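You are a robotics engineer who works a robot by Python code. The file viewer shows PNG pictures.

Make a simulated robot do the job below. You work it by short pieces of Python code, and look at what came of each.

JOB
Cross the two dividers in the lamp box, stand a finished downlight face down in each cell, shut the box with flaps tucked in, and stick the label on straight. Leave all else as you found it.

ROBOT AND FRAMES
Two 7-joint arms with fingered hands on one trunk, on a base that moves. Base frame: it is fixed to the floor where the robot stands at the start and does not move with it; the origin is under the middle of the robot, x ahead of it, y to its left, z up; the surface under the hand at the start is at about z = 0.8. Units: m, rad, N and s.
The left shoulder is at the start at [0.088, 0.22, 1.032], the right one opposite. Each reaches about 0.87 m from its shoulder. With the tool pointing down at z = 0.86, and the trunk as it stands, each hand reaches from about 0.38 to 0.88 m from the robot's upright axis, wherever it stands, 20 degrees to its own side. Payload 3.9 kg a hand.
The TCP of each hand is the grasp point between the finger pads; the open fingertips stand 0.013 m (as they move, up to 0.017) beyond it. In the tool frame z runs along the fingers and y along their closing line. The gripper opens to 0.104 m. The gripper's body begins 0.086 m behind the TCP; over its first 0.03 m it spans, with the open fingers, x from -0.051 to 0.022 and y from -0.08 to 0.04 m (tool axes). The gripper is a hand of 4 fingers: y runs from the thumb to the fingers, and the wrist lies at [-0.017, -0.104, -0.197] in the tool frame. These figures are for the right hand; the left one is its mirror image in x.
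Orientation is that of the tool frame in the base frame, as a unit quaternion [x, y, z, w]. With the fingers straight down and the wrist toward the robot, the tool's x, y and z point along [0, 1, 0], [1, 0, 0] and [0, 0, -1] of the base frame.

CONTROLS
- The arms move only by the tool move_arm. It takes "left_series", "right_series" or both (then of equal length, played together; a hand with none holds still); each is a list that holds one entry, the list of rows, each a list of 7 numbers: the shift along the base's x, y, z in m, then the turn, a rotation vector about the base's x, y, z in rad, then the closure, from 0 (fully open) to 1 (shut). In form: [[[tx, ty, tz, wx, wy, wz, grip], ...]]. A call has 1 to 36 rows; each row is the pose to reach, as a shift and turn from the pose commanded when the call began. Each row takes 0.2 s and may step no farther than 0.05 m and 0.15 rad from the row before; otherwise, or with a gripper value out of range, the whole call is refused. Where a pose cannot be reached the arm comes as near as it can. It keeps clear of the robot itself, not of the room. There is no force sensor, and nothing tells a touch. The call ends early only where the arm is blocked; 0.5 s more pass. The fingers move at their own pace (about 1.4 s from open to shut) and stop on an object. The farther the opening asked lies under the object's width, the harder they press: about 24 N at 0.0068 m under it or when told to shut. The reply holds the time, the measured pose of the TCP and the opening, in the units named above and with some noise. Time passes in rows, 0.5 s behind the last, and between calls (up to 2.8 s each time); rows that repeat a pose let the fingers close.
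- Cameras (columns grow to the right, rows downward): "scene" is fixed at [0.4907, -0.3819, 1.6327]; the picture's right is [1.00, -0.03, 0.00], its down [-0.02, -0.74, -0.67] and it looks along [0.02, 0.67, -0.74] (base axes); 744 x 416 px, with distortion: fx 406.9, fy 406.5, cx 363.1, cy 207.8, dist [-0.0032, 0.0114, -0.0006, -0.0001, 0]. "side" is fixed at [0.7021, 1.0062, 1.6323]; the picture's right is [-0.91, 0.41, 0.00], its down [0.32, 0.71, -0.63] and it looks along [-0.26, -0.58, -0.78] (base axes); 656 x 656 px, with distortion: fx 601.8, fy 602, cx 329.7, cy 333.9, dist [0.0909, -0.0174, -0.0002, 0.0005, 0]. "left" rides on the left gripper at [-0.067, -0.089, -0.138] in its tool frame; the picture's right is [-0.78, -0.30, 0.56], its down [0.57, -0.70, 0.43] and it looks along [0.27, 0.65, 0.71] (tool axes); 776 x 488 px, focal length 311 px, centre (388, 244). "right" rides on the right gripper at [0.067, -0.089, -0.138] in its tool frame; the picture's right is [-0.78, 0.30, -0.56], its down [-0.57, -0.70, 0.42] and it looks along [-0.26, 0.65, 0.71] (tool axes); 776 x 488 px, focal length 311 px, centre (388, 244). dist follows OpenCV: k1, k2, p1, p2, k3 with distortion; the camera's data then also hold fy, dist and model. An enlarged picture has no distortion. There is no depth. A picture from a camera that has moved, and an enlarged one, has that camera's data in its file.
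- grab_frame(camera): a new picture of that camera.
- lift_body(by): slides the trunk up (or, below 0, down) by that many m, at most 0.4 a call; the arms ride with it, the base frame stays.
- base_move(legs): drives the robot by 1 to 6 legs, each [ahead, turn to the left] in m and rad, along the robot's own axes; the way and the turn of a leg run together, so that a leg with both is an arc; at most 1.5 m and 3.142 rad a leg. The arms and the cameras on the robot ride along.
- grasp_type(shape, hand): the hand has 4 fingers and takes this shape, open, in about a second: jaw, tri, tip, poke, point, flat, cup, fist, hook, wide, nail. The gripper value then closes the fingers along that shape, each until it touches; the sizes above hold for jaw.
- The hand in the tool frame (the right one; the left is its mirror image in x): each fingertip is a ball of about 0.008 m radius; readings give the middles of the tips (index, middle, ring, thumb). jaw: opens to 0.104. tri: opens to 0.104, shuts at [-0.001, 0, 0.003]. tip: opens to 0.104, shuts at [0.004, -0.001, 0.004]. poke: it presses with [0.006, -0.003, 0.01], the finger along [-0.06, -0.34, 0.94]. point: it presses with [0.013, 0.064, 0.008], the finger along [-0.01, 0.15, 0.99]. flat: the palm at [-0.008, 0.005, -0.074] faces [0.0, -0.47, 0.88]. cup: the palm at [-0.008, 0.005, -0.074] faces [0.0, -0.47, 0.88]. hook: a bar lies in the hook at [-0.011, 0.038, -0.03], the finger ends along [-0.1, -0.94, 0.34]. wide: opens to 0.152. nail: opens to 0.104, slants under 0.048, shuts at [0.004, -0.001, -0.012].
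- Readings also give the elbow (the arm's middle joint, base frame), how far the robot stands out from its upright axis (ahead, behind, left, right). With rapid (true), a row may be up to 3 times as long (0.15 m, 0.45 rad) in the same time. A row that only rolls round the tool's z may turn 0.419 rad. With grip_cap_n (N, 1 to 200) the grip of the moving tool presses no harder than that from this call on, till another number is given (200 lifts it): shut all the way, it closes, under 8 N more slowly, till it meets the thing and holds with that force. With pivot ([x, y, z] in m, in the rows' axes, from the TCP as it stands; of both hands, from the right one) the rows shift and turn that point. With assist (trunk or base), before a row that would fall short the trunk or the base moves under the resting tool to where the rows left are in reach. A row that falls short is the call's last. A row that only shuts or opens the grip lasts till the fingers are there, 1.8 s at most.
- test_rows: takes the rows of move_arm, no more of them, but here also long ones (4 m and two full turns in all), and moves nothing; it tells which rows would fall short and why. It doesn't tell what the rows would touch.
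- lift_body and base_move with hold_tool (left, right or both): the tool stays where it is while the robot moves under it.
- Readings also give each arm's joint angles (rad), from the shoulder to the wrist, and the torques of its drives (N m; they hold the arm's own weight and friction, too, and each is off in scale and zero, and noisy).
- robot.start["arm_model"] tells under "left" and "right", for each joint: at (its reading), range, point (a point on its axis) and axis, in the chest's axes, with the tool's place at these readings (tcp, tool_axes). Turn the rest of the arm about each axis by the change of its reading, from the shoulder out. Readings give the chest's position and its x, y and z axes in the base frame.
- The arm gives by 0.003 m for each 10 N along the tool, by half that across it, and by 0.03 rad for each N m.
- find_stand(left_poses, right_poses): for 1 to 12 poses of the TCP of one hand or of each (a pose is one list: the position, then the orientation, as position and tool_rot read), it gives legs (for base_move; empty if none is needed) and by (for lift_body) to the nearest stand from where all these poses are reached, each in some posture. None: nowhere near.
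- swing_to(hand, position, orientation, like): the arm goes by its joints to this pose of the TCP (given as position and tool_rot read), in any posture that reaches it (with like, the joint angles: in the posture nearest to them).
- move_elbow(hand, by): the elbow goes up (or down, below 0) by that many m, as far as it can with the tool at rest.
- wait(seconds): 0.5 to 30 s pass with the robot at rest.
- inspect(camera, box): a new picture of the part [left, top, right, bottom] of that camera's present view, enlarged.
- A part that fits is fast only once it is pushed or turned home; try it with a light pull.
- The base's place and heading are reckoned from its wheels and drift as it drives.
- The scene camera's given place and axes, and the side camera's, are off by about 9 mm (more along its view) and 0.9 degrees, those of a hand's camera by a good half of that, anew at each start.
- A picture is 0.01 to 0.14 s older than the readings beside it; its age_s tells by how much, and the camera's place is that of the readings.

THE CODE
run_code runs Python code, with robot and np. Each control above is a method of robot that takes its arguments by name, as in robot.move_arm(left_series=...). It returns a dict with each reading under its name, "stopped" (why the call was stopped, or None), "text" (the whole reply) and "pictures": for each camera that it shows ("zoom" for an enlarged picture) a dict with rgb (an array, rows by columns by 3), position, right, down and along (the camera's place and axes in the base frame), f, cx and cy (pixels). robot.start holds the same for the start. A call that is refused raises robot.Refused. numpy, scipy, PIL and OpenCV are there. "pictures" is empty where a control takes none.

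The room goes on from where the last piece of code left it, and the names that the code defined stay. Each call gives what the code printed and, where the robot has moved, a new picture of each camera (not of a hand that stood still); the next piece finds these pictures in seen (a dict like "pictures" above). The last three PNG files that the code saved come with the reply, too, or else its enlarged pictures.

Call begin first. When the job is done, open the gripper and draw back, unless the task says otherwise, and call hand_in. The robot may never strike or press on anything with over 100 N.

Request:
begin()

```text
The code runs in /workdir/runs/start0.
time_s: 0.0
left_position: [0.5962, 0.2083, 1.0427]
left_tool_rot: [0.707, 0.707, 0.0, 0.0]
left_width: 0.1038
left_shape: jaw
left_fingertips: [[-0.0119, 0.0588, 0.003], [0.0113, 0.0597, 0.0041], [0.0349, 0.0601, -0.0002], [0.0003, -0.0603, 0.001]]
left_joint angles: [1.028, 0.74, -0.227, 1.904, 0.82, -2.009, 0.698]
left_joint torques: [16.08, 6.13, 7.82, 2.79, -0.86, 0.43, 0.01]
left_elbow: [0.3297, 0.3631, 0.9594]
right_position: [0.5443, -0.2686, 1.0411]
right_tool_rot: [0.707, 0.707, 0.0, 0.0]
right_width: 0.1035
right_shape: jaw
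right_fingertips: [[0.0126, 0.0588, 0.0031], [-0.011, 0.0595, 0.0042], [-0.0345, 0.0592, 0.0003], [-0.0002, -0.0601, 0.001]]
right_joint angles: [1.115, 1.51, -0.506, 1.747, -1.67, 1.518, -2.621]
right_joint torques: [14.79, 7.2, 12.41, -0.64, 0.26, -0.66, 0.09]
right_elbow: [0.2033, -0.4788, 1.0859]
trunk travel left (down, up): [-0.475, 0.465]
robot x, y, heading: [-0.0014, 0.0029, -0.001]
stands out: [0.672, 0.235, 0.443, 0.549]
chest position: [0.0009, 0.0003, 1.022]
chest axes: [[1.0, 0.0, -0.0002], [0.0, 1.0, 0.0], [0.0002, 0.0, 1.0]]
at 0 s; pictures: scene, right, left, side
```

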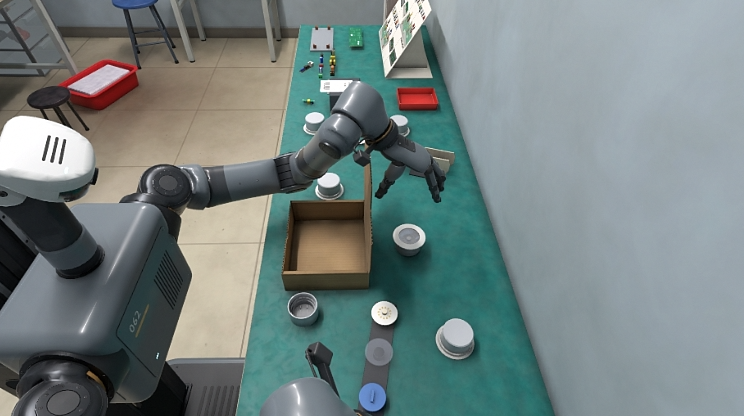

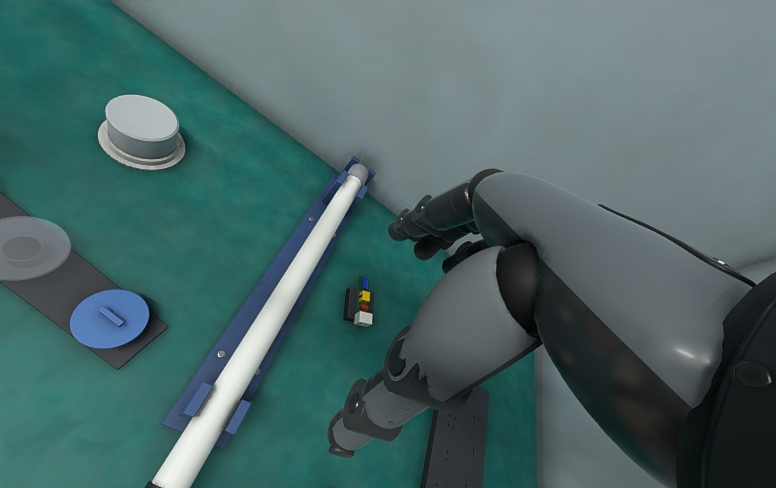

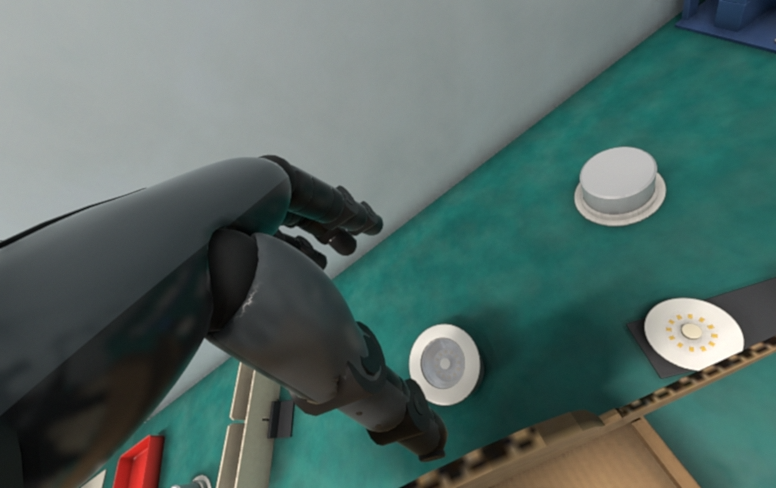

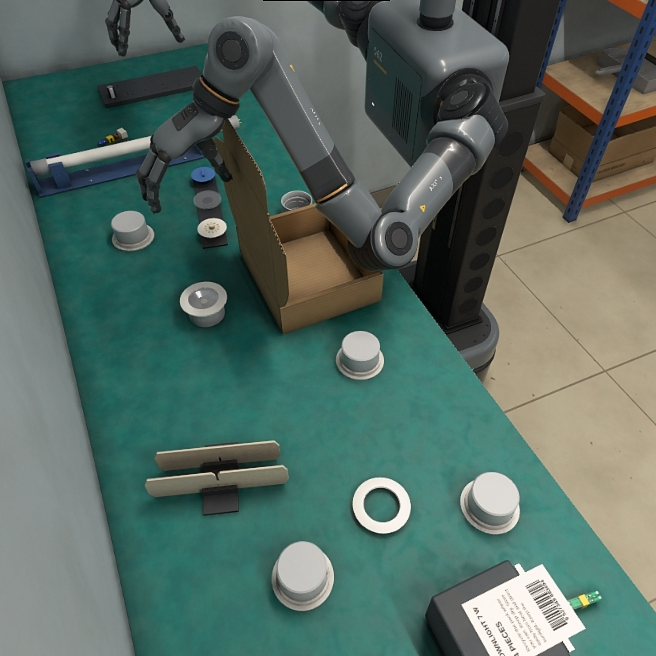

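```python
import cv2, json
from PIL import Image
print(robot.start.keys())
print(robot.start['arm_model'])
def save(rgb,name):
    Image.fromarray(np.asarray(rgb).astype(np.uint8)).save(name)
r=robot.inspect(camera='scene',box=[260,150,480,320])
print(r['pictures']['zoom'].keys(), r['pictures']['zoom']['rgb'].shape)
save(r['pictures']['zoom']['rgb'],'a.png')
r=robot.inspect(camera='side',box=[160,100,420,400])
save(r['pictures']['zoom']['rgb'],'b.png')
r=robot.inspect(camera='side',box=[120,400,400,640])
save(r['pictures']['zoom']['rgb'],'c.png')
print(r['text'])
```

```text
dict_keys(['stopped', 'text', 'time_s', 'left_position', 'left_tool_rot', 'left_width', 'left_shape', 'left_fingertips', 'left_joint angles', 'left_joint torques', 'left_elbow', 'right_position', 'right_tool_rot', 'right_width', 'right_shape', 'right_fingertips', 'right_joint angles', 'right_joint torques', 'right_elbow', 'trunk travel left (down, up)', 'robot x, y, heading', 'stands out', 'chest position', 'chest axes', 'pictures', 'arm_model'])
{'left': {'at': [1.028, 0.73967, -0.22759, 1.90346, 0.8203, -2.00835, 0.69761], 'range': [[-1.15192, 2.96706], [-0.40143, 2.56563], [-2.56563, 2.56563], [0.03491, 2.51327], [-2.86234, 2.86234], [-2.00713, 2.00713], [-3.00197, 3.00197]], 'point': [[0.0698, 0.1536, 0.0001], [0.0874, 0.2202, 0.0096], [0.1546, 0.2674, -0.0183], [0.3289, 0.365, -0.0626], [0.3892, 0.3127, 0.0175], [0.4903, 0.2252, 0.2165], [0.5234, 0.2252, 0.1726]], 'axis': [[0.0001, -0.9554, -0.2955], [0.5164, -0.253, 0.8181], [-0.7749, -0.5447, 0.3207], [0.2386, -0.7218, -0.6497], [-0.3003, 0.5814, -0.7562], [-0.5127, -0.7669, -0.386], [-0.6013, -0.0002, 0.799]], 'slides': [False, False, False, False, False, False, False], 'tcp': [0.5947, 0.2084, 0.0199], 'tool_axes': [[-0.0008, 1.0, -0.0003],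 [1.0, 0.0008, -0.0007], [-0.0007, -0.0003, -1.0]]}, 'right': {'at': [1.11614, 1.50988, -0.50615, 1.74777, -1.66993, 1.51809, -2.62079], 'range': [[-1.15192, 2.96706], [-0.40143, 2.56563], [-2.56563, 2.56563], [0.03491, 2.51327], [-2.86234, 2.86234], [-2.00713, 2.00713], [-3.00197, 3.00197]], 'point': [[0.0698, -0.1535, 0.0001], [0.0883, -0.2196, 0.0111], [0.1158, -0.3011, 0.0222], [0.2036, -0.4813, 0.0634], [0.2959, -0.4528, 0.1221], [0.4391, -0.2843, 0.2148], [0.4722, -0.2842, 0.1709]], 'axis': [[-0.0001, -0.9553, 0.2956], [-0.439, -0.2655, -0.8583], [0.3172, -0.9396, 0.1284], [-0.5224, -0.0601, 0.8506], [0.7233, 0.4971, 0.4793], [-0.3977, 0.8673, -0.2993], [0.6018, 0.0003, -0.7987]], 'slides': [False, False, False, False, False, False, False], 'tcp': [0.5435, -0.2674, 0.0183], 'tool_axes': [[-0.0004, 1.0, 0.0001], [1.0, 0.0004, 0.0], [0.0, 0.0001, -1.0]]}}
dict_keys(['position', 'right', 'down', 'along', 'f', 'cx', 'cy', 'age_s', 'rgb']) (417, 744, 3)
2.36 times; it has an f, cx and cy of its own
at 0 s; pictures: a.png, b.png, c.png
```

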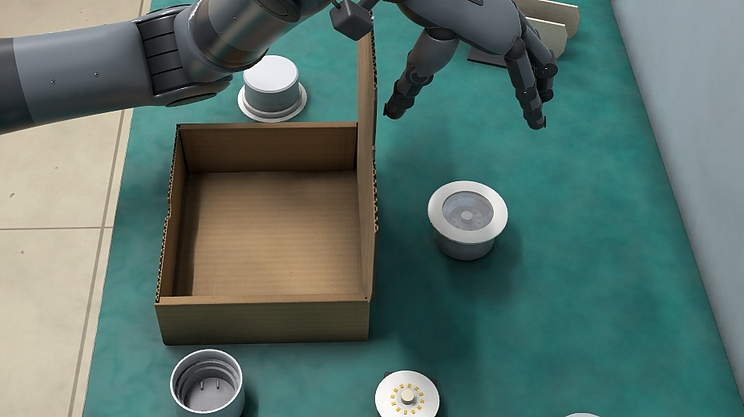

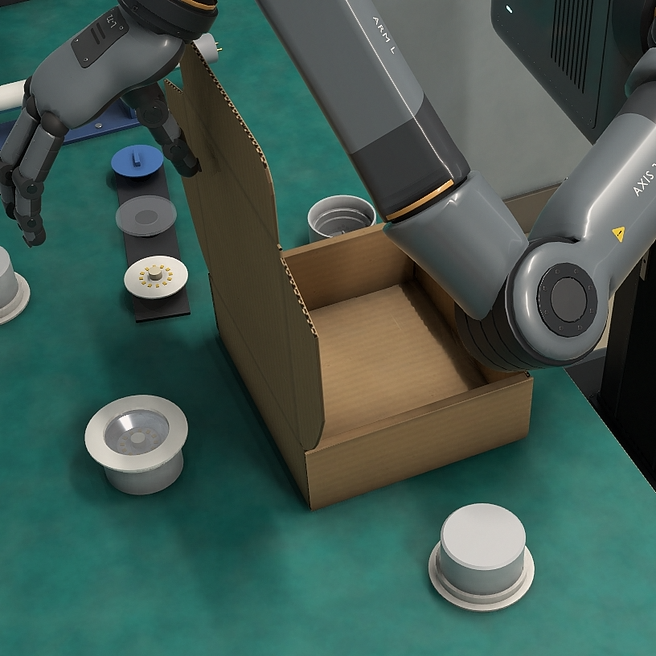

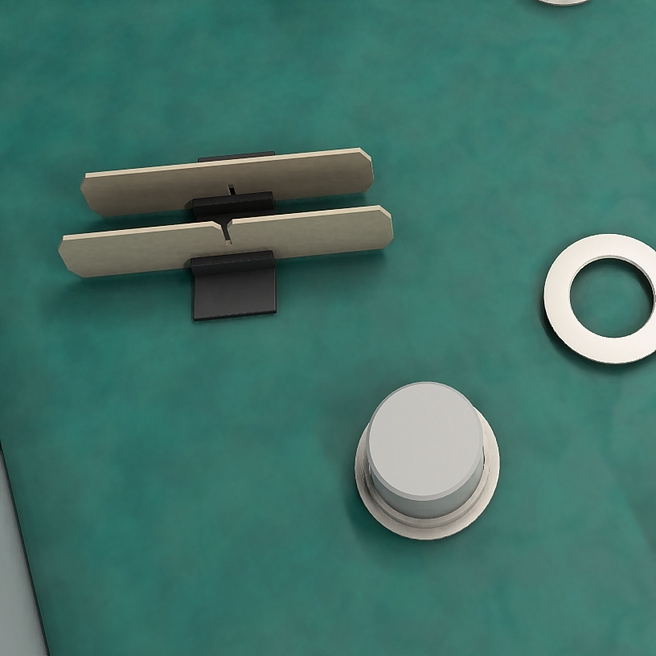

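```python
r=robot.inspect(camera='scene',box=[350,0,470,90])
save(r['pictures']['zoom']['rgb'],'a.png')
r=robot.inspect(camera='side',box=[410,450,656,656])
save(r['pictures']['zoom']['rgb'],'b.png')
r=robot.inspect(camera='scene',box=[280,20,460,150])
save(r['pictures']['zoom']['rgb'],'c.png')
```

```text
at 0 s; pictures: a.png, b.png, c.png
```

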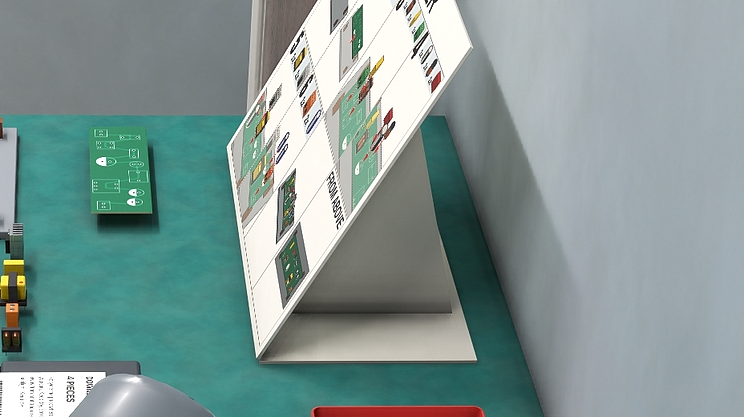

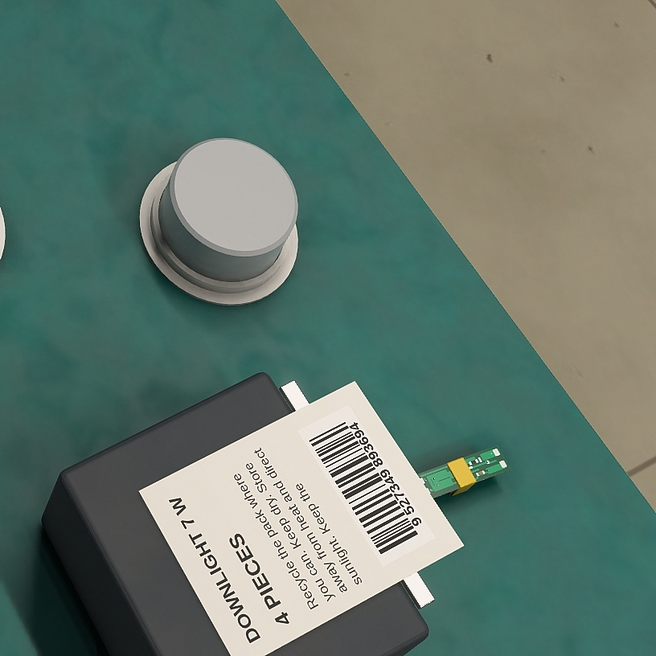

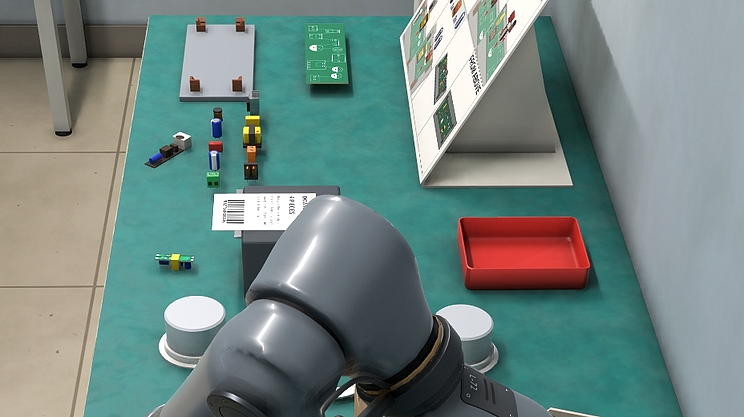

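```python
import time
from scipy.spatial.transform import Rotation as Rot
P0=robot.start['pictures']
for k,v in P0.items():
    print(k,{a:b for a,b in v.items() if a!='rgb'})
def camK(c):
    fy=c.get('fy',c['f'])
    K=np.array([[c['f'],0,c['cx']],[0,fy,c['cy']],[0,0,1.]])
    d=np.array(c.get('dist',[0,0,0,0,0]),float)
    R=np.array([c['right'],c['down'],c['along']],float)
    return K,d,R,np.array(c['position'],float)
def ray(c,uv):
    K,d,R,p=camK(c)
    n=cv2.undistortPoints(np.array([[uv]],float),K,d)[0,0]
    v=R.T@np.array([n[0],n[1],1.]); return p,v/np.linalg.norm(v)
def onz(c,uv,z):
    p,v=ray(c,uv); return p+v*(z-p[2])/v[2]
def proj(c,X):
    K,d,R,p=camK(c)
    X=np.atleast_2d(np.array(X,float))
    Y=(X-p)@R.T
    uv,_=cv2.projectPoints(Y,np.zeros(3),np.zeros(3),K,d)
    return uv[:,0,:].squeeze()
def tri(*obs):
    A=np.zeros((3,3));b=np.zeros(3);rs=[]
    for c,uv in obs:
        p,v=ray(c,uv);M=np.eye(3)-np.outer(v,v);A+=M;b+=M@p;rs.append((p,M))
    X=np.linalg.solve(A,b)
    return X,[round(float(np.linalg.norm(M@(X-p))),4) for p,M in rs]
np.set_printoptions(precision=4,suppress=True,linewidth=150)
S,D=P0['scene'],P0['side']
for n,a,b in [('L1top',(457,332),(128,222)),('L2',(409,236),(203,297)),('L3',(329,180),(360,346)),('L4',(315,118),(494,492)),('L5',(399,121),(302,564)),('boxcorner',(283,275),(0,0)),('boxc far left',(290,201),(382,274))]:
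    print(n,tri((S,a),(D,b)))
```

```text
scene {'position': array([ 0.4907, -0.3819,  1.6327]), 'right': array([ 0.9997, -0.0259,  0.    ]), 'down': array([-0.0193, -0.7431, -0.6689]), 'along': array([ 0.0173,  0.6687, -0.7434]), 'f': 406.9, 'cx': 363.1, 'cy': 207.8, 'fy': 406.5, 'dist': array([-0.0032,  0.0114, -0.0006, -0.0001,  0.    ]), 'model': 'radial', 'age_s': 0.049}
right {'position': array([ 0.456 , -0.2015,  1.1775]), 'right': array([ 0.2962, -0.7759,  0.5569]), 'down': array([-0.7018, -0.5723, -0.4241]), 'along': array([ 0.6478, -0.2653, -0.7141]), 'f': 311.2, 'cx': 388.0, 'cy': 244.0, 'age_s': 0.038}
left {'position': array([0.5063, 0.1407, 1.1796]), 'right': array([-0.2961, -0.7771, -0.5554]), 'down': array([-0.702 ,  0.5713, -0.4252]), 'along': array([ 0.6477,  0.2641, -0.7146]), 'f': 311.2, 'cx': 388.0, 'cy': 244.0, 'age_s': 0.053}
side {'position': array([0.7021, 1.0062, 1.6323]), 'right': array([-0.913,  0.408,  0.   ]), 'down': array([ 0.3166,  0.7084, -0.6308]), 'along': array([-0.2574, -0.5759, -0.776 ]), 'f': 601.8, 'cx': 329.7, 'cy': 333.9, 'fy': 602.0, 'dist': array([ 0.0909, -0.0174, -0.0002,  0.0005,  0.    ]), 'model': 'radial', 'age_s': 0.076}
L1top (array([ 0.6905, -0.0141,  0.8327]), [0.0045, 0.0045])
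L2 (array([0.6154, 0.241 , 0.8327]), [0.0058, 0.0058])
L3 (array([0.4076, 0.4542, 0.8277]), [0.0081, 0.0081])
L4 (array([0.3495, 0.7624, 0.822 ]), [0.01, 0.01])
L5 (array([0.6322, 0.7418, 0.8159]), [0.0077, 0.0077])
boxcorner (array([ 0.5822, -0.125 ,  1.2361]), [0.1737, 0.1737])
boxc far left (array([0.312 , 0.3457, 0.8597]), [0.0077, 0.0077])
at 0 s; pictures: none, as the robot has not moved
```

```python
r=robot.lift_body(by=0.25)
print(r['text'])
```

```text
time_s: 3.7
left_position: [0.5961, 0.2089, 1.2917]
left_tool_rot: [0.706, 0.708, 0.0, 0.0]
left_width: 0.1038
left_shape: jaw
left_fingertips: [[-0.0119, 0.0588, 0.003], [0.0113, 0.0597, 0.0041], [0.0349, 0.0601, -0.0002], [0.0003, -0.0603, 0.001]]
left_joint angles: [1.033, 0.742, -0.229, 1.899, 0.824, -2.009, 0.698]
left_joint torques: [16.6, 6.08, 7.72, 2.4, -0.83, 0.46, 0.0]
left_elbow: [0.3324, 0.3641, 1.2101]
right_position: [0.5445, -0.2685, 1.2891]
right_tool_rot: [0.707, 0.707, -0.001, -0.001]
right_width: 0.1035
right_shape: jaw
right_fingertips: [[0.0126, 0.0588, 0.0031], [-0.011, 0.0595, 0.0042], [-0.0353, 0.0599, 0.0], [-0.0002, -0.0601, 0.001]]
right_joint angles: [1.122, 1.511, -0.511, 1.747, -1.667, 1.518, -2.621]
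right_joint torques: [15.43, 6.87, 12.14, -0.77, 0.33, -0.53, 0.06]
right_elbow: [0.2041, -0.4832, 1.3344]
trunk travel left (down, up): [-0.725, 0.215]
robot x, y, heading: [-0.0014, 0.0029, -0.001]
stands out: [0.673, 0.235, 0.443, 0.549]
chest position: [0.0005, 0.0003, 1.2697]
chest axes: [[1.0, 0.0, -0.0006], [0.0, 1.0, 0.0002], [0.0006, -0.0002, 1.0]]
at 4 s; pictures: scene, right, left, side
```

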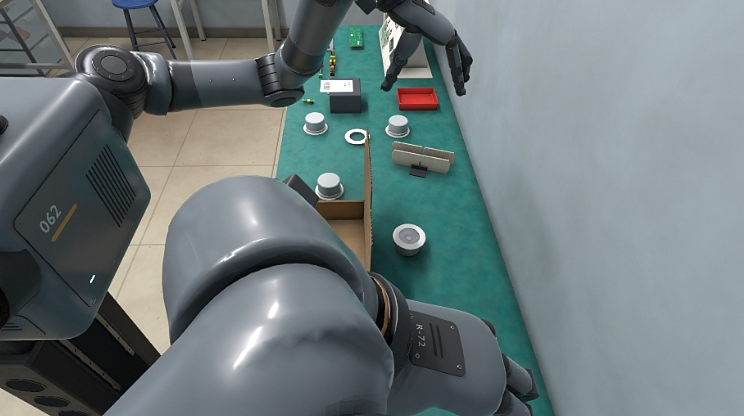

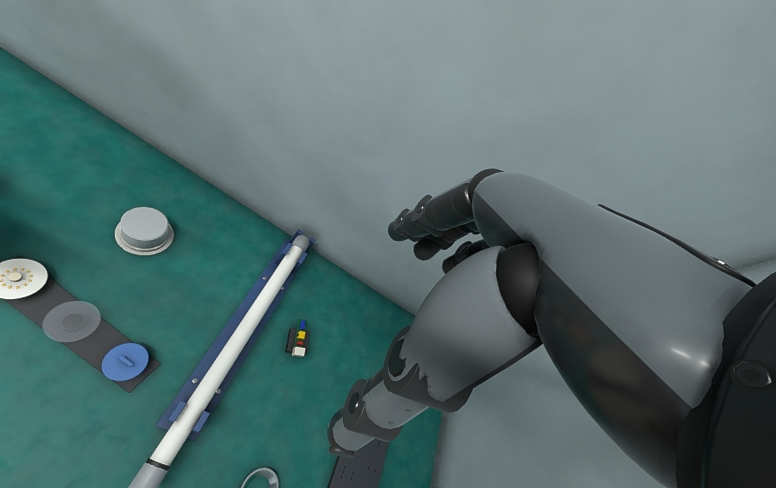

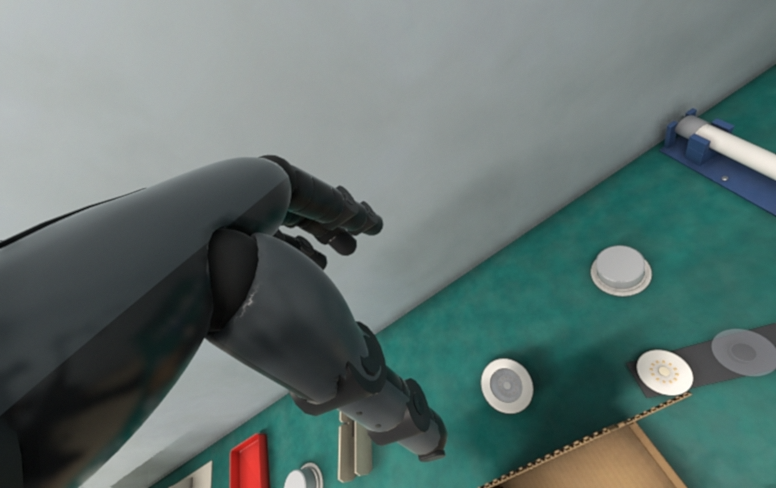

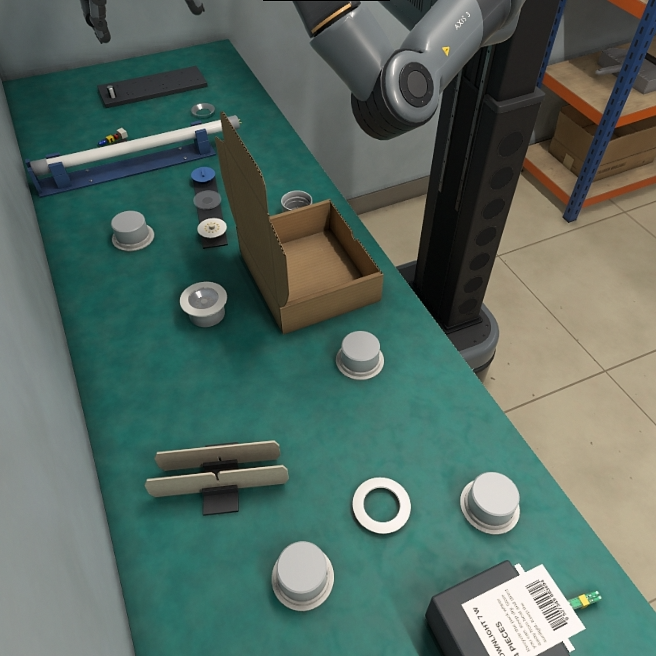

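```python
def zoom(cam,box,name=None):
    r=robot.inspect(camera=cam,box=[int(b) for b in box]); z=r['pictures']['zoom']
    if name: save(z['rgb'],name)
    return z
z1=zoom('side',[260,185,400,345],'a.png')
z2=zoom('side',[190,100,330,260],'b.png')
z3=zoom('side',[165,260,245,340],'c.png')
```

```text
at 4 s; pictures: a.png, b.png, c.png
```

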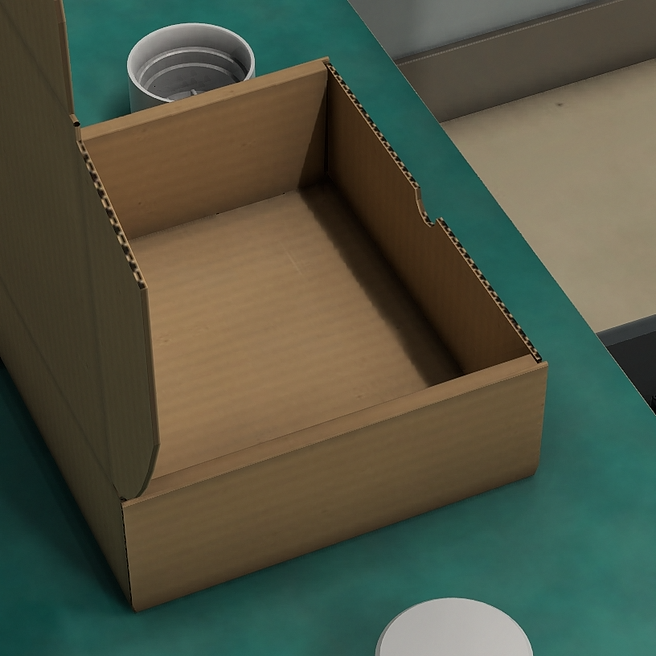

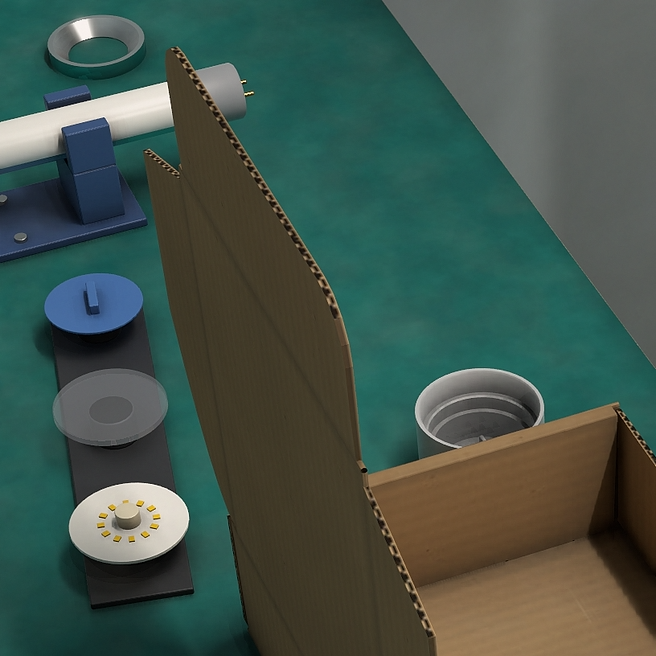

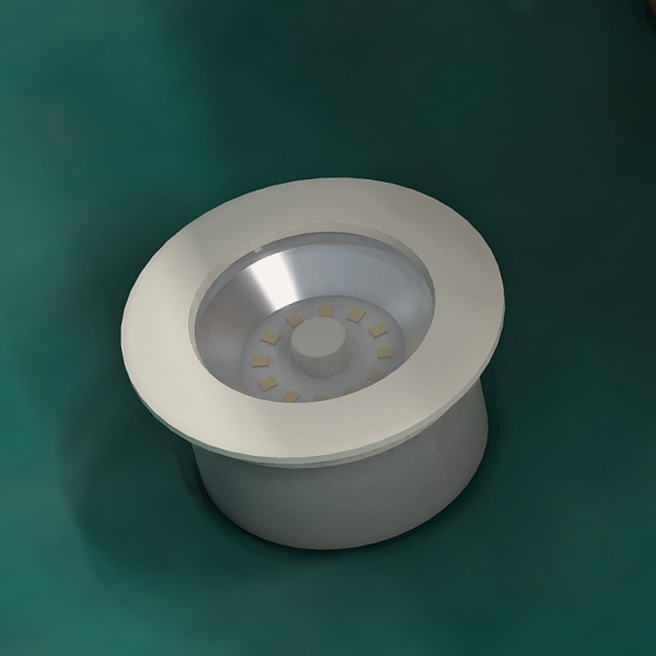

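```python
R0=Rot.from_matrix(np.array([[0,1,0],[1,0,0],[0,0,-1.]]).T)
def Rz(d): return Rot.from_euler('z',d,degrees=True)
def Ry(d): return Rot.from_euler('y',d,degrees=True)
def Rx(d): return Rot.from_euler('x',d,degrees=True)
def ori(yaw=0,pitch=0,roll=0):
    # pitch>0: fingers swing forward (away from wrist); roll about heading axis
    return Rz(yaw)*Rx(roll)*Ry(-pitch)*R0
ST={'last':r if 'left_position' in r else None}
cmd={}; grip={'left':0.,'right':0.}
def upd(r):
    ST['last']=r; return r
def meas(h,r=None):
    r=r or ST['last']; return np.array(r[h+'_position'],float),Rot.from_quat(r[h+'_tool_rot'])
def sync(h=None):
    for k in ([h] if h else ['left','right']): cmd[k]=meas(k)
upd(robot.wait(seconds=0.5)); sync()
def brief(r=None,hs=('left','right')):
    r=r or ST['last']
    for h in hs:
        p,R=meas(h,r)
        e=(R*cmd[h][1].inv()).as_rotvec()
        print(h,'p',p,'err',(p-cmd[h][0]).round(4),'rerr',e.round(3),'w',r[h+'_width'],'elb',np.array(r[h+'_elbow']).round(3),'q',np.array(r[h+'_joint angles']).round(2))
    print('t',r['time_s'],'stopped',r['stopped'],'chest',r['chest position'],'base',r['robot x, y, heading'])
def interp(p0,R0_,p1,R1,step,rstep,n=None):
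    d=np.linalg.norm(p1-p0); w=(R1*R0_.inv()).as_rotvec()
    n=n or max(1,int(np.ceil(max(d/step,np.linalg.norm(w)/rstep))))
    return [(p0+(p1-p0)*k/n,Rot.from_rotvec(w*k/n)*R0_) for k in range(1,n+1)]
def mkrows(h,poses,gs):
    p0,R_=cmd[h]
    return [[*map(float,p-p0),*map(float,(R*R_.inv()).as_rotvec()),float(g)] for (p,R),g in zip(poses,gs)]
def play(paths,gs=None,**kw):
    # paths: {hand:[(p,R),...]} equal length
    n=len(next(iter(paths.values()))); gs=gs or {}
    G={h:(list(gs[h]) if h in gs and np.ndim(gs[h]) else [gs.get(h,grip[h])]*n) for h in paths}
    i=0
    while i<n:
        j=min(n,i+36)
        # keep turn from chunk start under ~2.8 rad
        args={h+'_series':[mkrows(h,paths[h][i:j],G[h][i:j])] for h in paths}
        r=upd(robot.move_arm(**args,**kw))
        for h in paths: cmd[h]=paths[h][j-1]; grip[h]=G[h][j-1]
        if r['stopped']:
            print('STOPPED:',r['stopped']); 
            for h in paths: sync(h)
            return r
        i=j
    return r
def path(h,wps,step=0.035,rstep=0.12):
    p,R=cmd[h]; out=[]
    for q,Q in wps:
        q=p if q is None else np.array(q,float); Q=R if Q is None else Q
        out+=interp(p,R,q,Q,step,rstep); p,R=q,Q
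    return out
def go(h,p=None,R=None,g=None,step=0.035,rstep=0.12,**kw):
    pa=path(h,[(p,R)],step,rstep)
    return play({h:pa},{h:g} if g is not None else None,**kw)
def gow(h,wps,g=None,step=0.035,rstep=0.12,**kw):
    return play({h:path(h,wps,step,rstep)},{h:g} if g is not None else None,**kw)
def rel(h,d,g=None,step=0.02,**kw):
    return go(h,cmd[h][0]+np.array(d,float),None,g,step,**kw)
def setgrip(h,g,n=1,**kw):
    return play({h:[cmd[h]]*n},{h:g},**kw)
def test(h,wps):
    p0,R_=cmd[h]
    rows=mkrows(h,[(np.array(p,float),R) for p,R in wps],[grip[h]]*len(wps))
    t=robot.test_rows(**{h+'_series':[rows]}); return t['text']
def swing(h,p,R,like=None):
    kw={'like':list(map(float,like))} if like is not None else {}
    r=upd(robot.swing_to(hand=h,position=list(map(float,p)),orientation=list(map(float,R.as_quat())),**kw))
    cmd[h]=(np.array(p,float),R)
    if r['stopped']: print('STOPPED',r['stopped']); sync(h)
    return r
def lift(by,**kw):
    r=upd(robot.lift_body(by=by,**kw)); sync(); return r
def shape(h,s):
    r=upd(robot.grasp_type(shape=s,hand=h)); grip[h]=0.; return r
def grab(cam):
    r=robot.grab_frame(camera=cam); return r['pictures'][cam]
r=robot.grab_frame(camera='left'); print(r.keys()); print(r['text'])
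print(test('right',[([0.45,-0.45,1.15],ori(0,0))]))
print(test('left',[([0.45,0.35,1.2],ori(0,-30))]))
print(test('left',[([0.30,0.35,1.2],ori(0,0))]))
```

```text
dict_keys(['stopped', 'text', 'taken', 'pictures'])
taken
right hand would fall short: row 1 (row 1: joint 7 at its end (1 is at the shoulder); short by 0.039 m and 0.0 rad; another posture of the arm reaches the last pose; with assist the robot looks for a place from which the rows are in reach)
right fingertips at the last pose, as now bent (base frame): [[0.508, -0.437, 1.147], [0.509, -0.46, 1.146], [0.509, -0.484, 1.15], [0.389, -0.449, 1.149]]
every row is in reach
left fingertips at the last pose, as now bent (base frame): [[0.499, 0.337, 1.168], [0.499, 0.36, 1.166], [0.501, 0.384, 1.17], [0.397, 0.349, 1.229]]
left hand would fall short: row 1 (row 1: joint 4 at its end (1 is at the shoulder); short by 0.141 m and 0.0 rad; another posture of the arm reaches the last pose; with assist the robot looks for a place from which the rows are in reach)
left fingertips at the last pose, as now bent (base frame): [[0.358, 0.337, 1.197], [0.359, 0.36, 1.196], [0.359, 0.384, 1.2], [0.239, 0.349, 1.199]]
at 4 s; pictures: scene, side
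```

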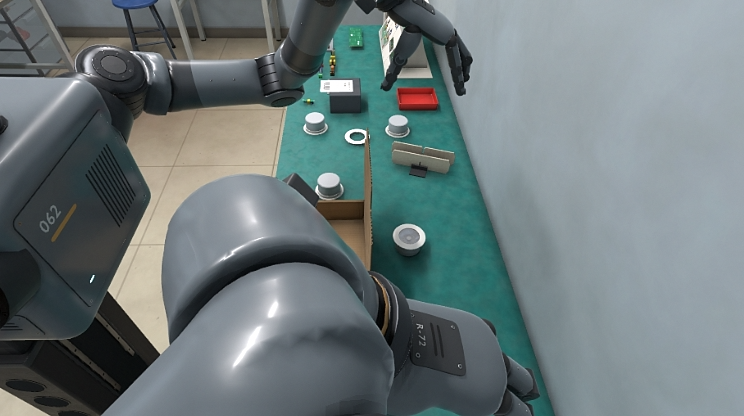

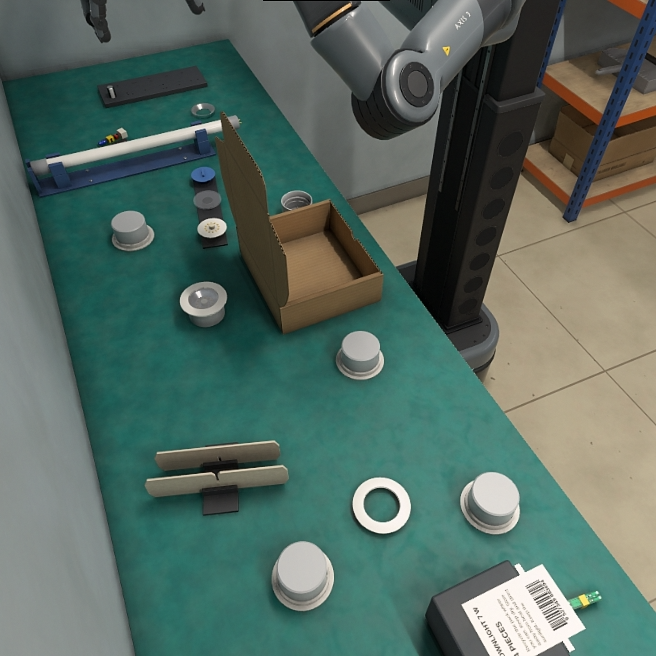

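```python
from scipy.optimize import least_squares
AM=robot.start['arm_model']
def rodr(a,t):
    K=np.array([[0,-a[2],a[1]],[a[2],0,-a[0]],[-a[1],a[0],0]])
    return np.eye(3)+np.sin(t)*K+(1-np.cos(t))*K@K
MM={h:dict(at=np.array(AM[h]['at']),rg=np.array(AM[h]['range']),pt=np.array(AM[h]['point']),ax=np.array([np.array(a)/np.linalg.norm(a) for a in AM[h]['axis']]),tcp=np.array(AM[h]['tcp']),R=Rot.from_matrix(np.array(AM[h]['tool_axes']).T).as_matrix()) for h in ['left','right']}
def chest(r=None):
    r=r or ST['last']; return np.array(r['chest position']),np.array(r['chest axes']).T
def fk(h,q,ch=None):
    m=MM[h]; cp,cR=ch or chest(); R=cR.copy(); t=cp.copy(); pts=[];axs=[]
    for i in range(7):
        pts.append(R@m['pt'][i]+t); axs.append(R@m['ax'][i])
        Ri=rodr(m['ax'][i],q[i]-m['at'][i]); t=t+R@(m['pt'][i]-Ri@m['pt'][i]); R=R@Ri
    return R@m['tcp']+t,R@m['R'],np.array(pts),np.array(axs)
def ik(h,p,R,q0,ch=None,it=80,center=0.3):
    m=MM[h]; q=np.array(q0,float); lo,hi=m['rg'][:,0],m['rg'][:,1]; Rm=R.as_matrix(); p=np.array(p,float)
    for k in range(it):
        pp,RR,pts,axs=fk(h,q,ch)
        e=np.r_[p-pp,0.3*Rot.from_matrix(Rm@RR.T).as_rotvec()]
        J=np.vstack([np.cross(axs,pp-pts).T,0.3*axs.T])
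        Jp=J.T@np.linalg.inv(J@J.T+1e-4*np.eye(6))
        dq=Jp@e
        if center and k<it-12:
            u=(2*q-lo-hi)/(hi-lo); dq+=-(np.eye(7)-Jp@J)@(center*u**5)
        s=np.abs(dq).max()
        if s>0.35: dq*=0.35/s
        q=np.clip(q+dq,lo,hi)
        if s<1e-4 and (not center or k>=it-12): break
    pp,RR,pts,axs=fk(h,q,ch)
    err=np.linalg.norm(p-pp)+0.3*np.linalg.norm(Rot.from_matrix(Rm@RR.T).as_rotvec())
    return q,err,min((q-lo).min(),(hi-q).min()),pts
rng=np.random.default_rng(0)
def iks(h,p,R,ch=None,n=14,show=True):
    m=MM[h]; out=[]
    for k in range(n):
        q0=np.array(ST['last'][h+'_joint angles']) if k==0 else m['rg'][:,0]+(m['rg'][:,1]-m['rg'][:,0])*rng.uniform(.15,.85,7)
        q,e,mg,pts=ik(h,p,R,q0,ch)
        if e<0.002 and not any(np.abs(q-o[0]).max()<0.5 for o in out): out.append((q,mg,pts))
    out.sort(key=lambda o:-o[1])
    if show:
        for q,mg,pts in out: print(h,q.round(2),'margin %.2f'%mg,'elbow',pts[3].round(2))
    return out
def qnow(h): return np.array(ST['last'][h+'_joint angles'])
for h in ['left','right']:
    print(fk(h,qnow(h))[0],meas(h)[0])
for h,p,R in [('left',[0.41,0.235,0.9],ori(0,0)),('left',[0.41,0.235,1.1],ori(0,-25)),('left',[0.68,0.6,0.88],ori(90,0)),('right',[0.41,0.235,0.9],ori(45,0)),('right',[0.35,-0.3,1.0],ori(0,0))]:
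    print(p); iks(h,p,R)
```

```text
[0.5953 0.2091 1.2908] [0.5958 0.209  1.2921]
[ 0.5441 -0.2672  1.2891] [ 0.5449 -0.2683  1.2899]
[0.41, 0.235, 0.9]
left [ 0.19  1.49 -0.64  2.3  -2.55  0.94 -1.99] margin 0.21 elbow [0.12 0.51 1.24]
left [-0.32  0.89 -0.45  2.4   0.1  -1.15  0.86] margin 0.11 elbow [0.01 0.44 1.08]
left [ 0.37  1.56 -1.23  2.43  0.06 -0.92  1.63] margin 0.08 elbow [0.13 0.51 1.25]
[0.41, 0.235, 1.1]
left [ 1.06  1.71 -0.96  2.12 -1.49  1.35 -2.42] margin 0.39 elbow [0.16 0.49 1.34]
left [ 0.71  1.68 -0.56  2.48  1.57 -1.42  1.06] margin 0.03 elbow [0.15 0.5  1.32]
left [ 1.35  1.78 -1.26  2.51  1.61 -1.28  1.06] margin 0.00 elbow [0.14 0.49 1.37]
[0.68, 0.6, 0.88]
[0.41, 0.235, 0.9]
right [ 1.01  0.17 -1.5   1.68  0.4  -1.12  1.11] margin 0.57 elbow [ 0.33 -0.2   1.12]
right [ 1.73  0.11 -1.81  1.43 -2.12  0.69 -1.84] margin 0.51 elbow [ 0.37 -0.12  1.3 ]
[0.35, -0.3, 1.0]
right [-0.9   1.28  0.63  2.46 -2.13  0.94 -2.56] margin 0.05 elbow [-0.05 -0.49  1.25]
at 4 s; pictures: none, as the robot has not moved
```

```python
print(iks('right',[0.42,-0.42,1.05],ori(-20,0)) and '')
print(test('right',[([0.50,-0.40,1.15],ori(-20,0)),([0.42,-0.42,1.05],ori(-20,0))]))
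print(test('left',[([0.5,0.35,1.25],ori(0,-10)),([0.42,0.33,1.15],ori(0,-20))]))
iks('left',[0.42,0.33,1.15],ori(0,-20));
```

```text
right [ 0.66  2.29 -1.05  2.2  -1.72  0.53 -2.25] margin 0.27 elbow [ 0.04 -0.46  1.43]
right [-0.32  0.78  0.34  2.45  0.6  -1.56  0.62] margin 0.07 elbow [ 0.01 -0.43  1.08]

every row is in reach
right fingertips at the last pose, as now bent (base frame): [[0.478, -0.428, 1.047], [0.471, -0.45, 1.046], [0.463, -0.473, 1.05], [0.362, -0.399, 1.049]]
every row is in reach
left fingertips at the last pose, as now bent (base frame): [[0.473, 0.317, 1.127], [0.474, 0.34, 1.126], [0.475, 0.364, 1.129], [0.362, 0.329, 1.17]]
left [-0.17  1.75  0.37  1.95 -1.44  1.42 -2.74] margin 0.26 elbow [0.09 0.51 1.33]
left [ 1.37  2.01 -1.29  2.05 -1.33  1.25 -2.78] margin 0.22 elbow [0.08 0.49 1.38]
left [-0.32  1.72  0.56  2.32  1.66 -1.43  0.74] margin 0.19 elbow [0.08 0.51 1.32]
left [ 0.87  2.1  -0.72  2.4   1.84 -1.16  0.7 ] margin 0.12 elbow [0.06 0.48 1.41]
left [ 2.44 -0.29  2.29  2.41  1.5   1.27  1.61] margin 0.11 elbow [0.26 0.02 1.44]
left [ 2.27 -0.35  2.15  2.03 -1.62 -1.41 -1.2 ] margin 0.05 elbow [0.28 0.02 1.39]
at 4 s; pictures: scene, side
```

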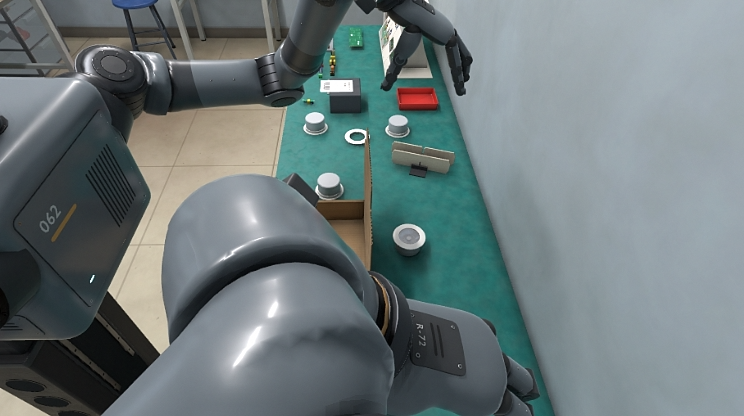

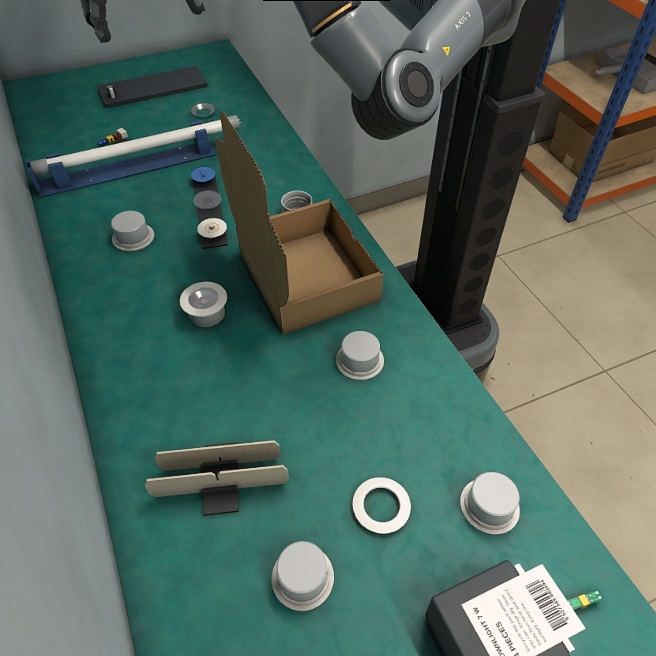

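```python
gow('right',[([0.50,-0.40,1.15],ori(-20,0)),([0.42,-0.42,1.05],ori(-20,0))])
r=gow('left',[([0.5,0.38,1.25],ori(0,-10)),([0.40,0.36,1.15],ori(0,-20))])
brief()
VIEWS=[]
def keep(cam,tag=''):
    rr=upd(robot.wait(seconds=0.5)); c=grab(cam); c=dict(c); c['cam']=cam; c['tag']=tag
    if cam in('left','right'): c['tool']=meas(cam,rr)
    c['base']=rr['robot x, y, heading']
    VIEWS.append(c); return c
c=keep('left','v0')
```

```text
left p [0.3985 0.3608 1.1507] err [-0.0015  0.0008  0.0007] rerr [ 0.004 -0.004 -0.002] w 0.1038 elb [0.076 0.51  1.223] q [-0.14  1.35  0.49  2.37  1.48 -1.74  0.65]
right p [ 0.4209 -0.4171  1.0508] err [0.0009 0.0029 0.0008] rerr [-0.002 -0.001  0.004] w 0.1034 elb [ 0.047 -0.454  1.45 ] q [ 0.53  2.31 -0.94  2.19 -1.72  0.49 -2.21]
t 9.4 stopped None chest [-0.0008, 0.0003, 1.2742] base [-0.0014, 0.0029, -0.001]
at 10 s; pictures: scene, right, left, side
```

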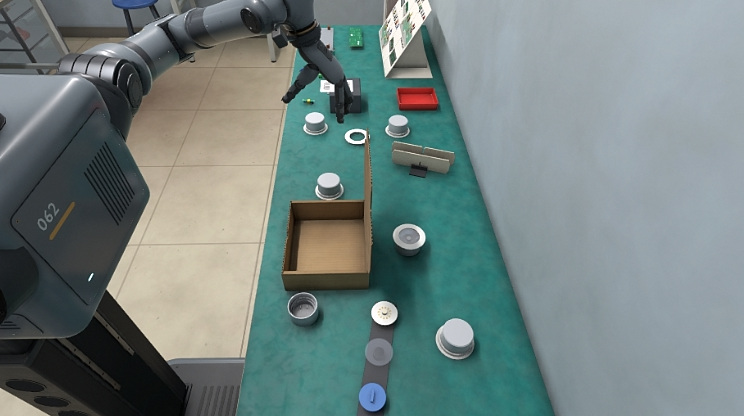

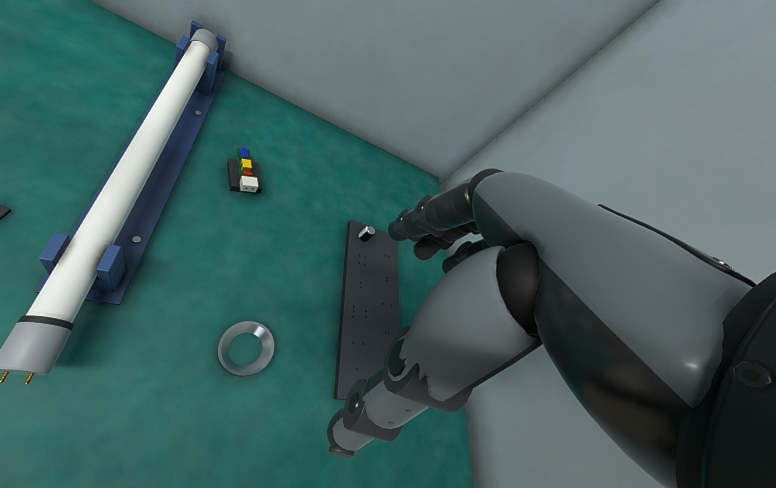

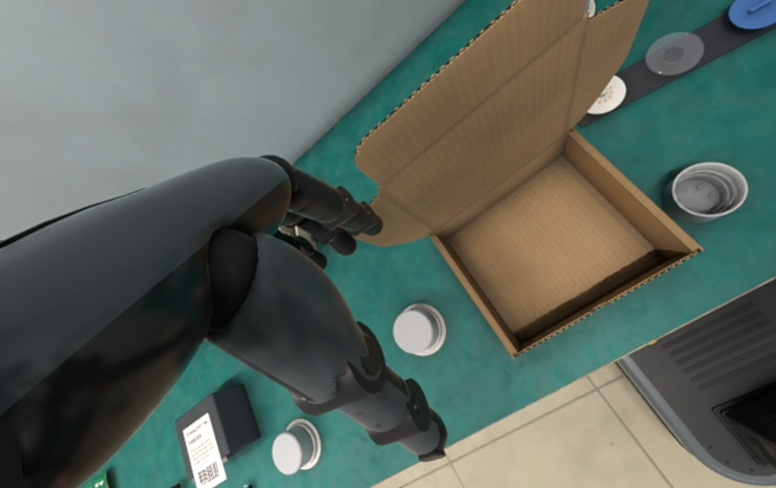

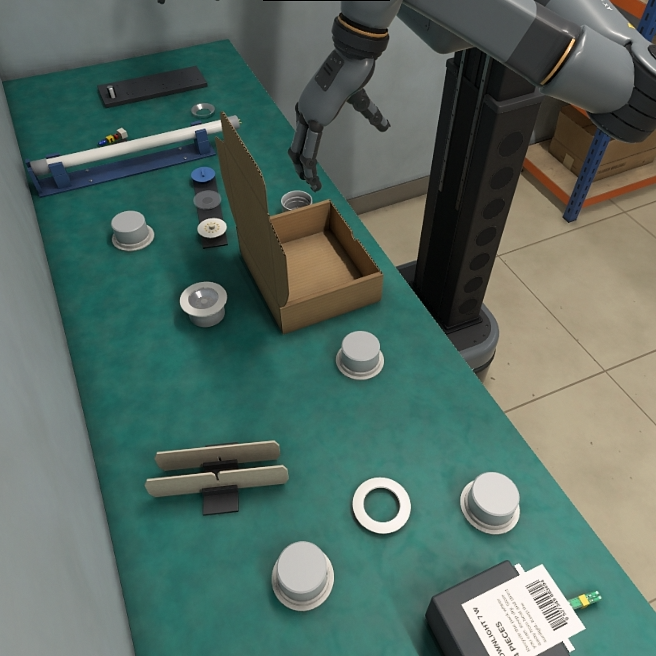

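```python
REF={'scene':dict(grab('scene')),'side':dict(grab('side'))}
poses=[([0.45,0.55,1.12],ori(-25,-15)),([0.55,0.62,1.10],ori(10,-25)),([0.52,0.66,1.08],ori(50,-20)),([0.40,0.75,1.10],ori(70,-15)),([0.38,0.55,1.02],ori(40,0)),([0.55,0.55,1.15],ori(85,-25)),([0.42,0.52,1.02],ori(-10,0))]
print(test('left',poses))
```

```text
every row is in reach
left fingertips at the last pose, as now bent (base frame): [[0.475, 0.497, 1.017], [0.48, 0.52, 1.016], [0.484, 0.543, 1.02], [0.36, 0.53, 1.019]]
at 10 s; pictures: scene, side
```

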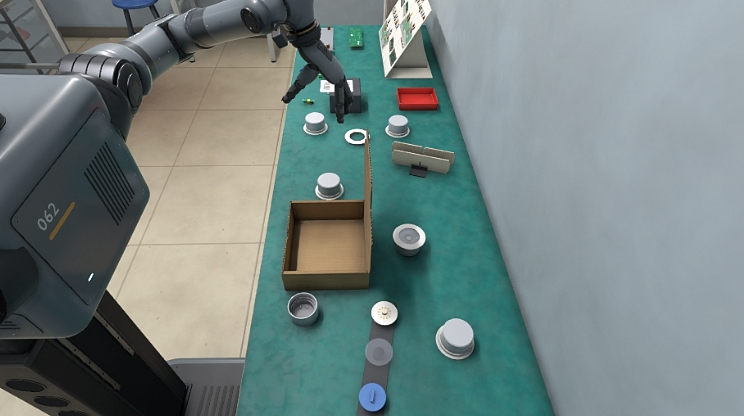

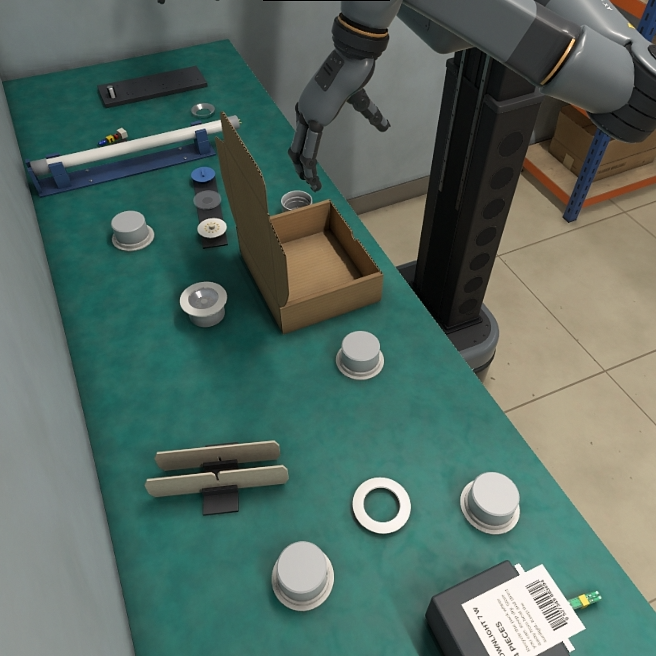

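```python
def sheet(imgs,name,cols=2,scale=1.0):
    imgs=[np.asarray(i).astype(np.uint8) for i in imgs]
    if scale!=1: imgs=[cv2.resize(i,None,fx=scale,fy=scale,interpolation=cv2.INTER_AREA if scale<1 else cv2.INTER_CUBIC) for i in imgs]
    H=max(i.shape[0] for i in imgs);W=max(i.shape[1] for i in imgs)
    rows=(len(imgs)+cols-1)//cols; out=np.zeros((rows*H,cols*W,3),np.uint8)
    for k,i in enumerate(imgs): out[k//cols*H:k//cols*H+i.shape[0],k%cols*W:k%cols*W+i.shape[1]]=i
    save(out,name)
for k,(p,R) in enumerate(poses):
    r=go('left',p,R)
    if r['stopped']: break
    keep('left','v%d'%(k+1)); brief(hs=['left'])
sheet([v['rgb'] for v in VIEWS[1:5]],'a.png'); sheet([v['rgb'] for v in VIEWS[5:]],'b.png')
```

```text
left p [0.4488 0.5496 1.1197] err [-0.0012 -0.0004 -0.0003] rerr [0.001 0.002 0.005] w 0.1038 elb [0.091 0.507 1.218] q [-0.05  1.33  0.43  1.72  1.52 -1.62 -0.36]
t 12.1 stopped None chest [-0.0011, -0.0005, 1.2734] base [-0.0014, 0.0029, -0.001]
left p [0.5515 0.6178 1.099 ] err [ 0.0015 -0.0022 -0.001 ] rerr [0.001 0.002 0.001] w 0.1038 elb [0.231 0.471 1.246] q [ 0.8   1.23 -0.32  0.97  1.18 -1.63 -0.06]
t 14.2 stopped None chest [0.0018, -0.0006, 1.274] base [-0.0014, 0.0029, -0.001]
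left p [0.519  0.6599 1.0808] err [-0.001  -0.0001  0.0008] rerr [ 0.003  0.002 -0.001] w 0.1038 elb [0.177 0.494 1.231] q [ 0.5   1.34 -0.19  1.18  1.11 -1.53  0.65]
t 16.3 stopped None chest [-0.0005, 0.0007, 1.2712] base [-0.0014, 0.0029, -0.001]
left p [0.399  0.7489 1.0996] err [-0.001  -0.0011 -0.0004] rerr [-0.003  0.003 -0.002] w 0.1038 elb [0.08  0.513 1.249] q [-0.13  1.47  0.32  1.3   1.13 -1.49  0.86]
t 18.3 stopped None chest [-0.0009, -0.0015, 1.2711] base [-0.0014, 0.0029, -0.001]
left p [0.3777 0.5479 1.0196] err [-0.0023 -0.0021 -0.0004] rerr [ 0.001 -0.003  0.002] w 0.1038 elb [-0.059  0.466  1.164] q [-0.7   1.    0.54  2.26  0.67 -1.25  0.91]
t 20.8 stopped None chest [0.0001, -0.0005, 1.271] base [-0.0014, 0.0029, -0.001]
left p [0.5505 0.5487 1.1484] err [ 0.0005 -0.0013 -0.0016] rerr [-0.002  0.002  0.005] w 0.1038 elb [0.202 0.486 1.26 ] q [ 0.7   1.35 -0.34  1.4   1.19 -1.88  1.53]
t 23.4 stopped None chest [-0.0001, 0.0003, 1.2766] base [-0.0014, 0.0029, -0.001]
left p [0.418  0.5204 1.0216] err [-0.002   0.0004  0.0016] rerr [ 0.003 -0.     0.003] w 0.1038 elb [-0.024  0.485  1.181] q [-0.6   1.12  0.6   2.07  1.35 -1.07 -0.13]
t 27.3 stopped None chest [-0.0005, -0.0001, 1.2703] base [-0.0014, 0.0029, -0.001]
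at 27 s; pictures: scene, left, side, a.png, b.png
```

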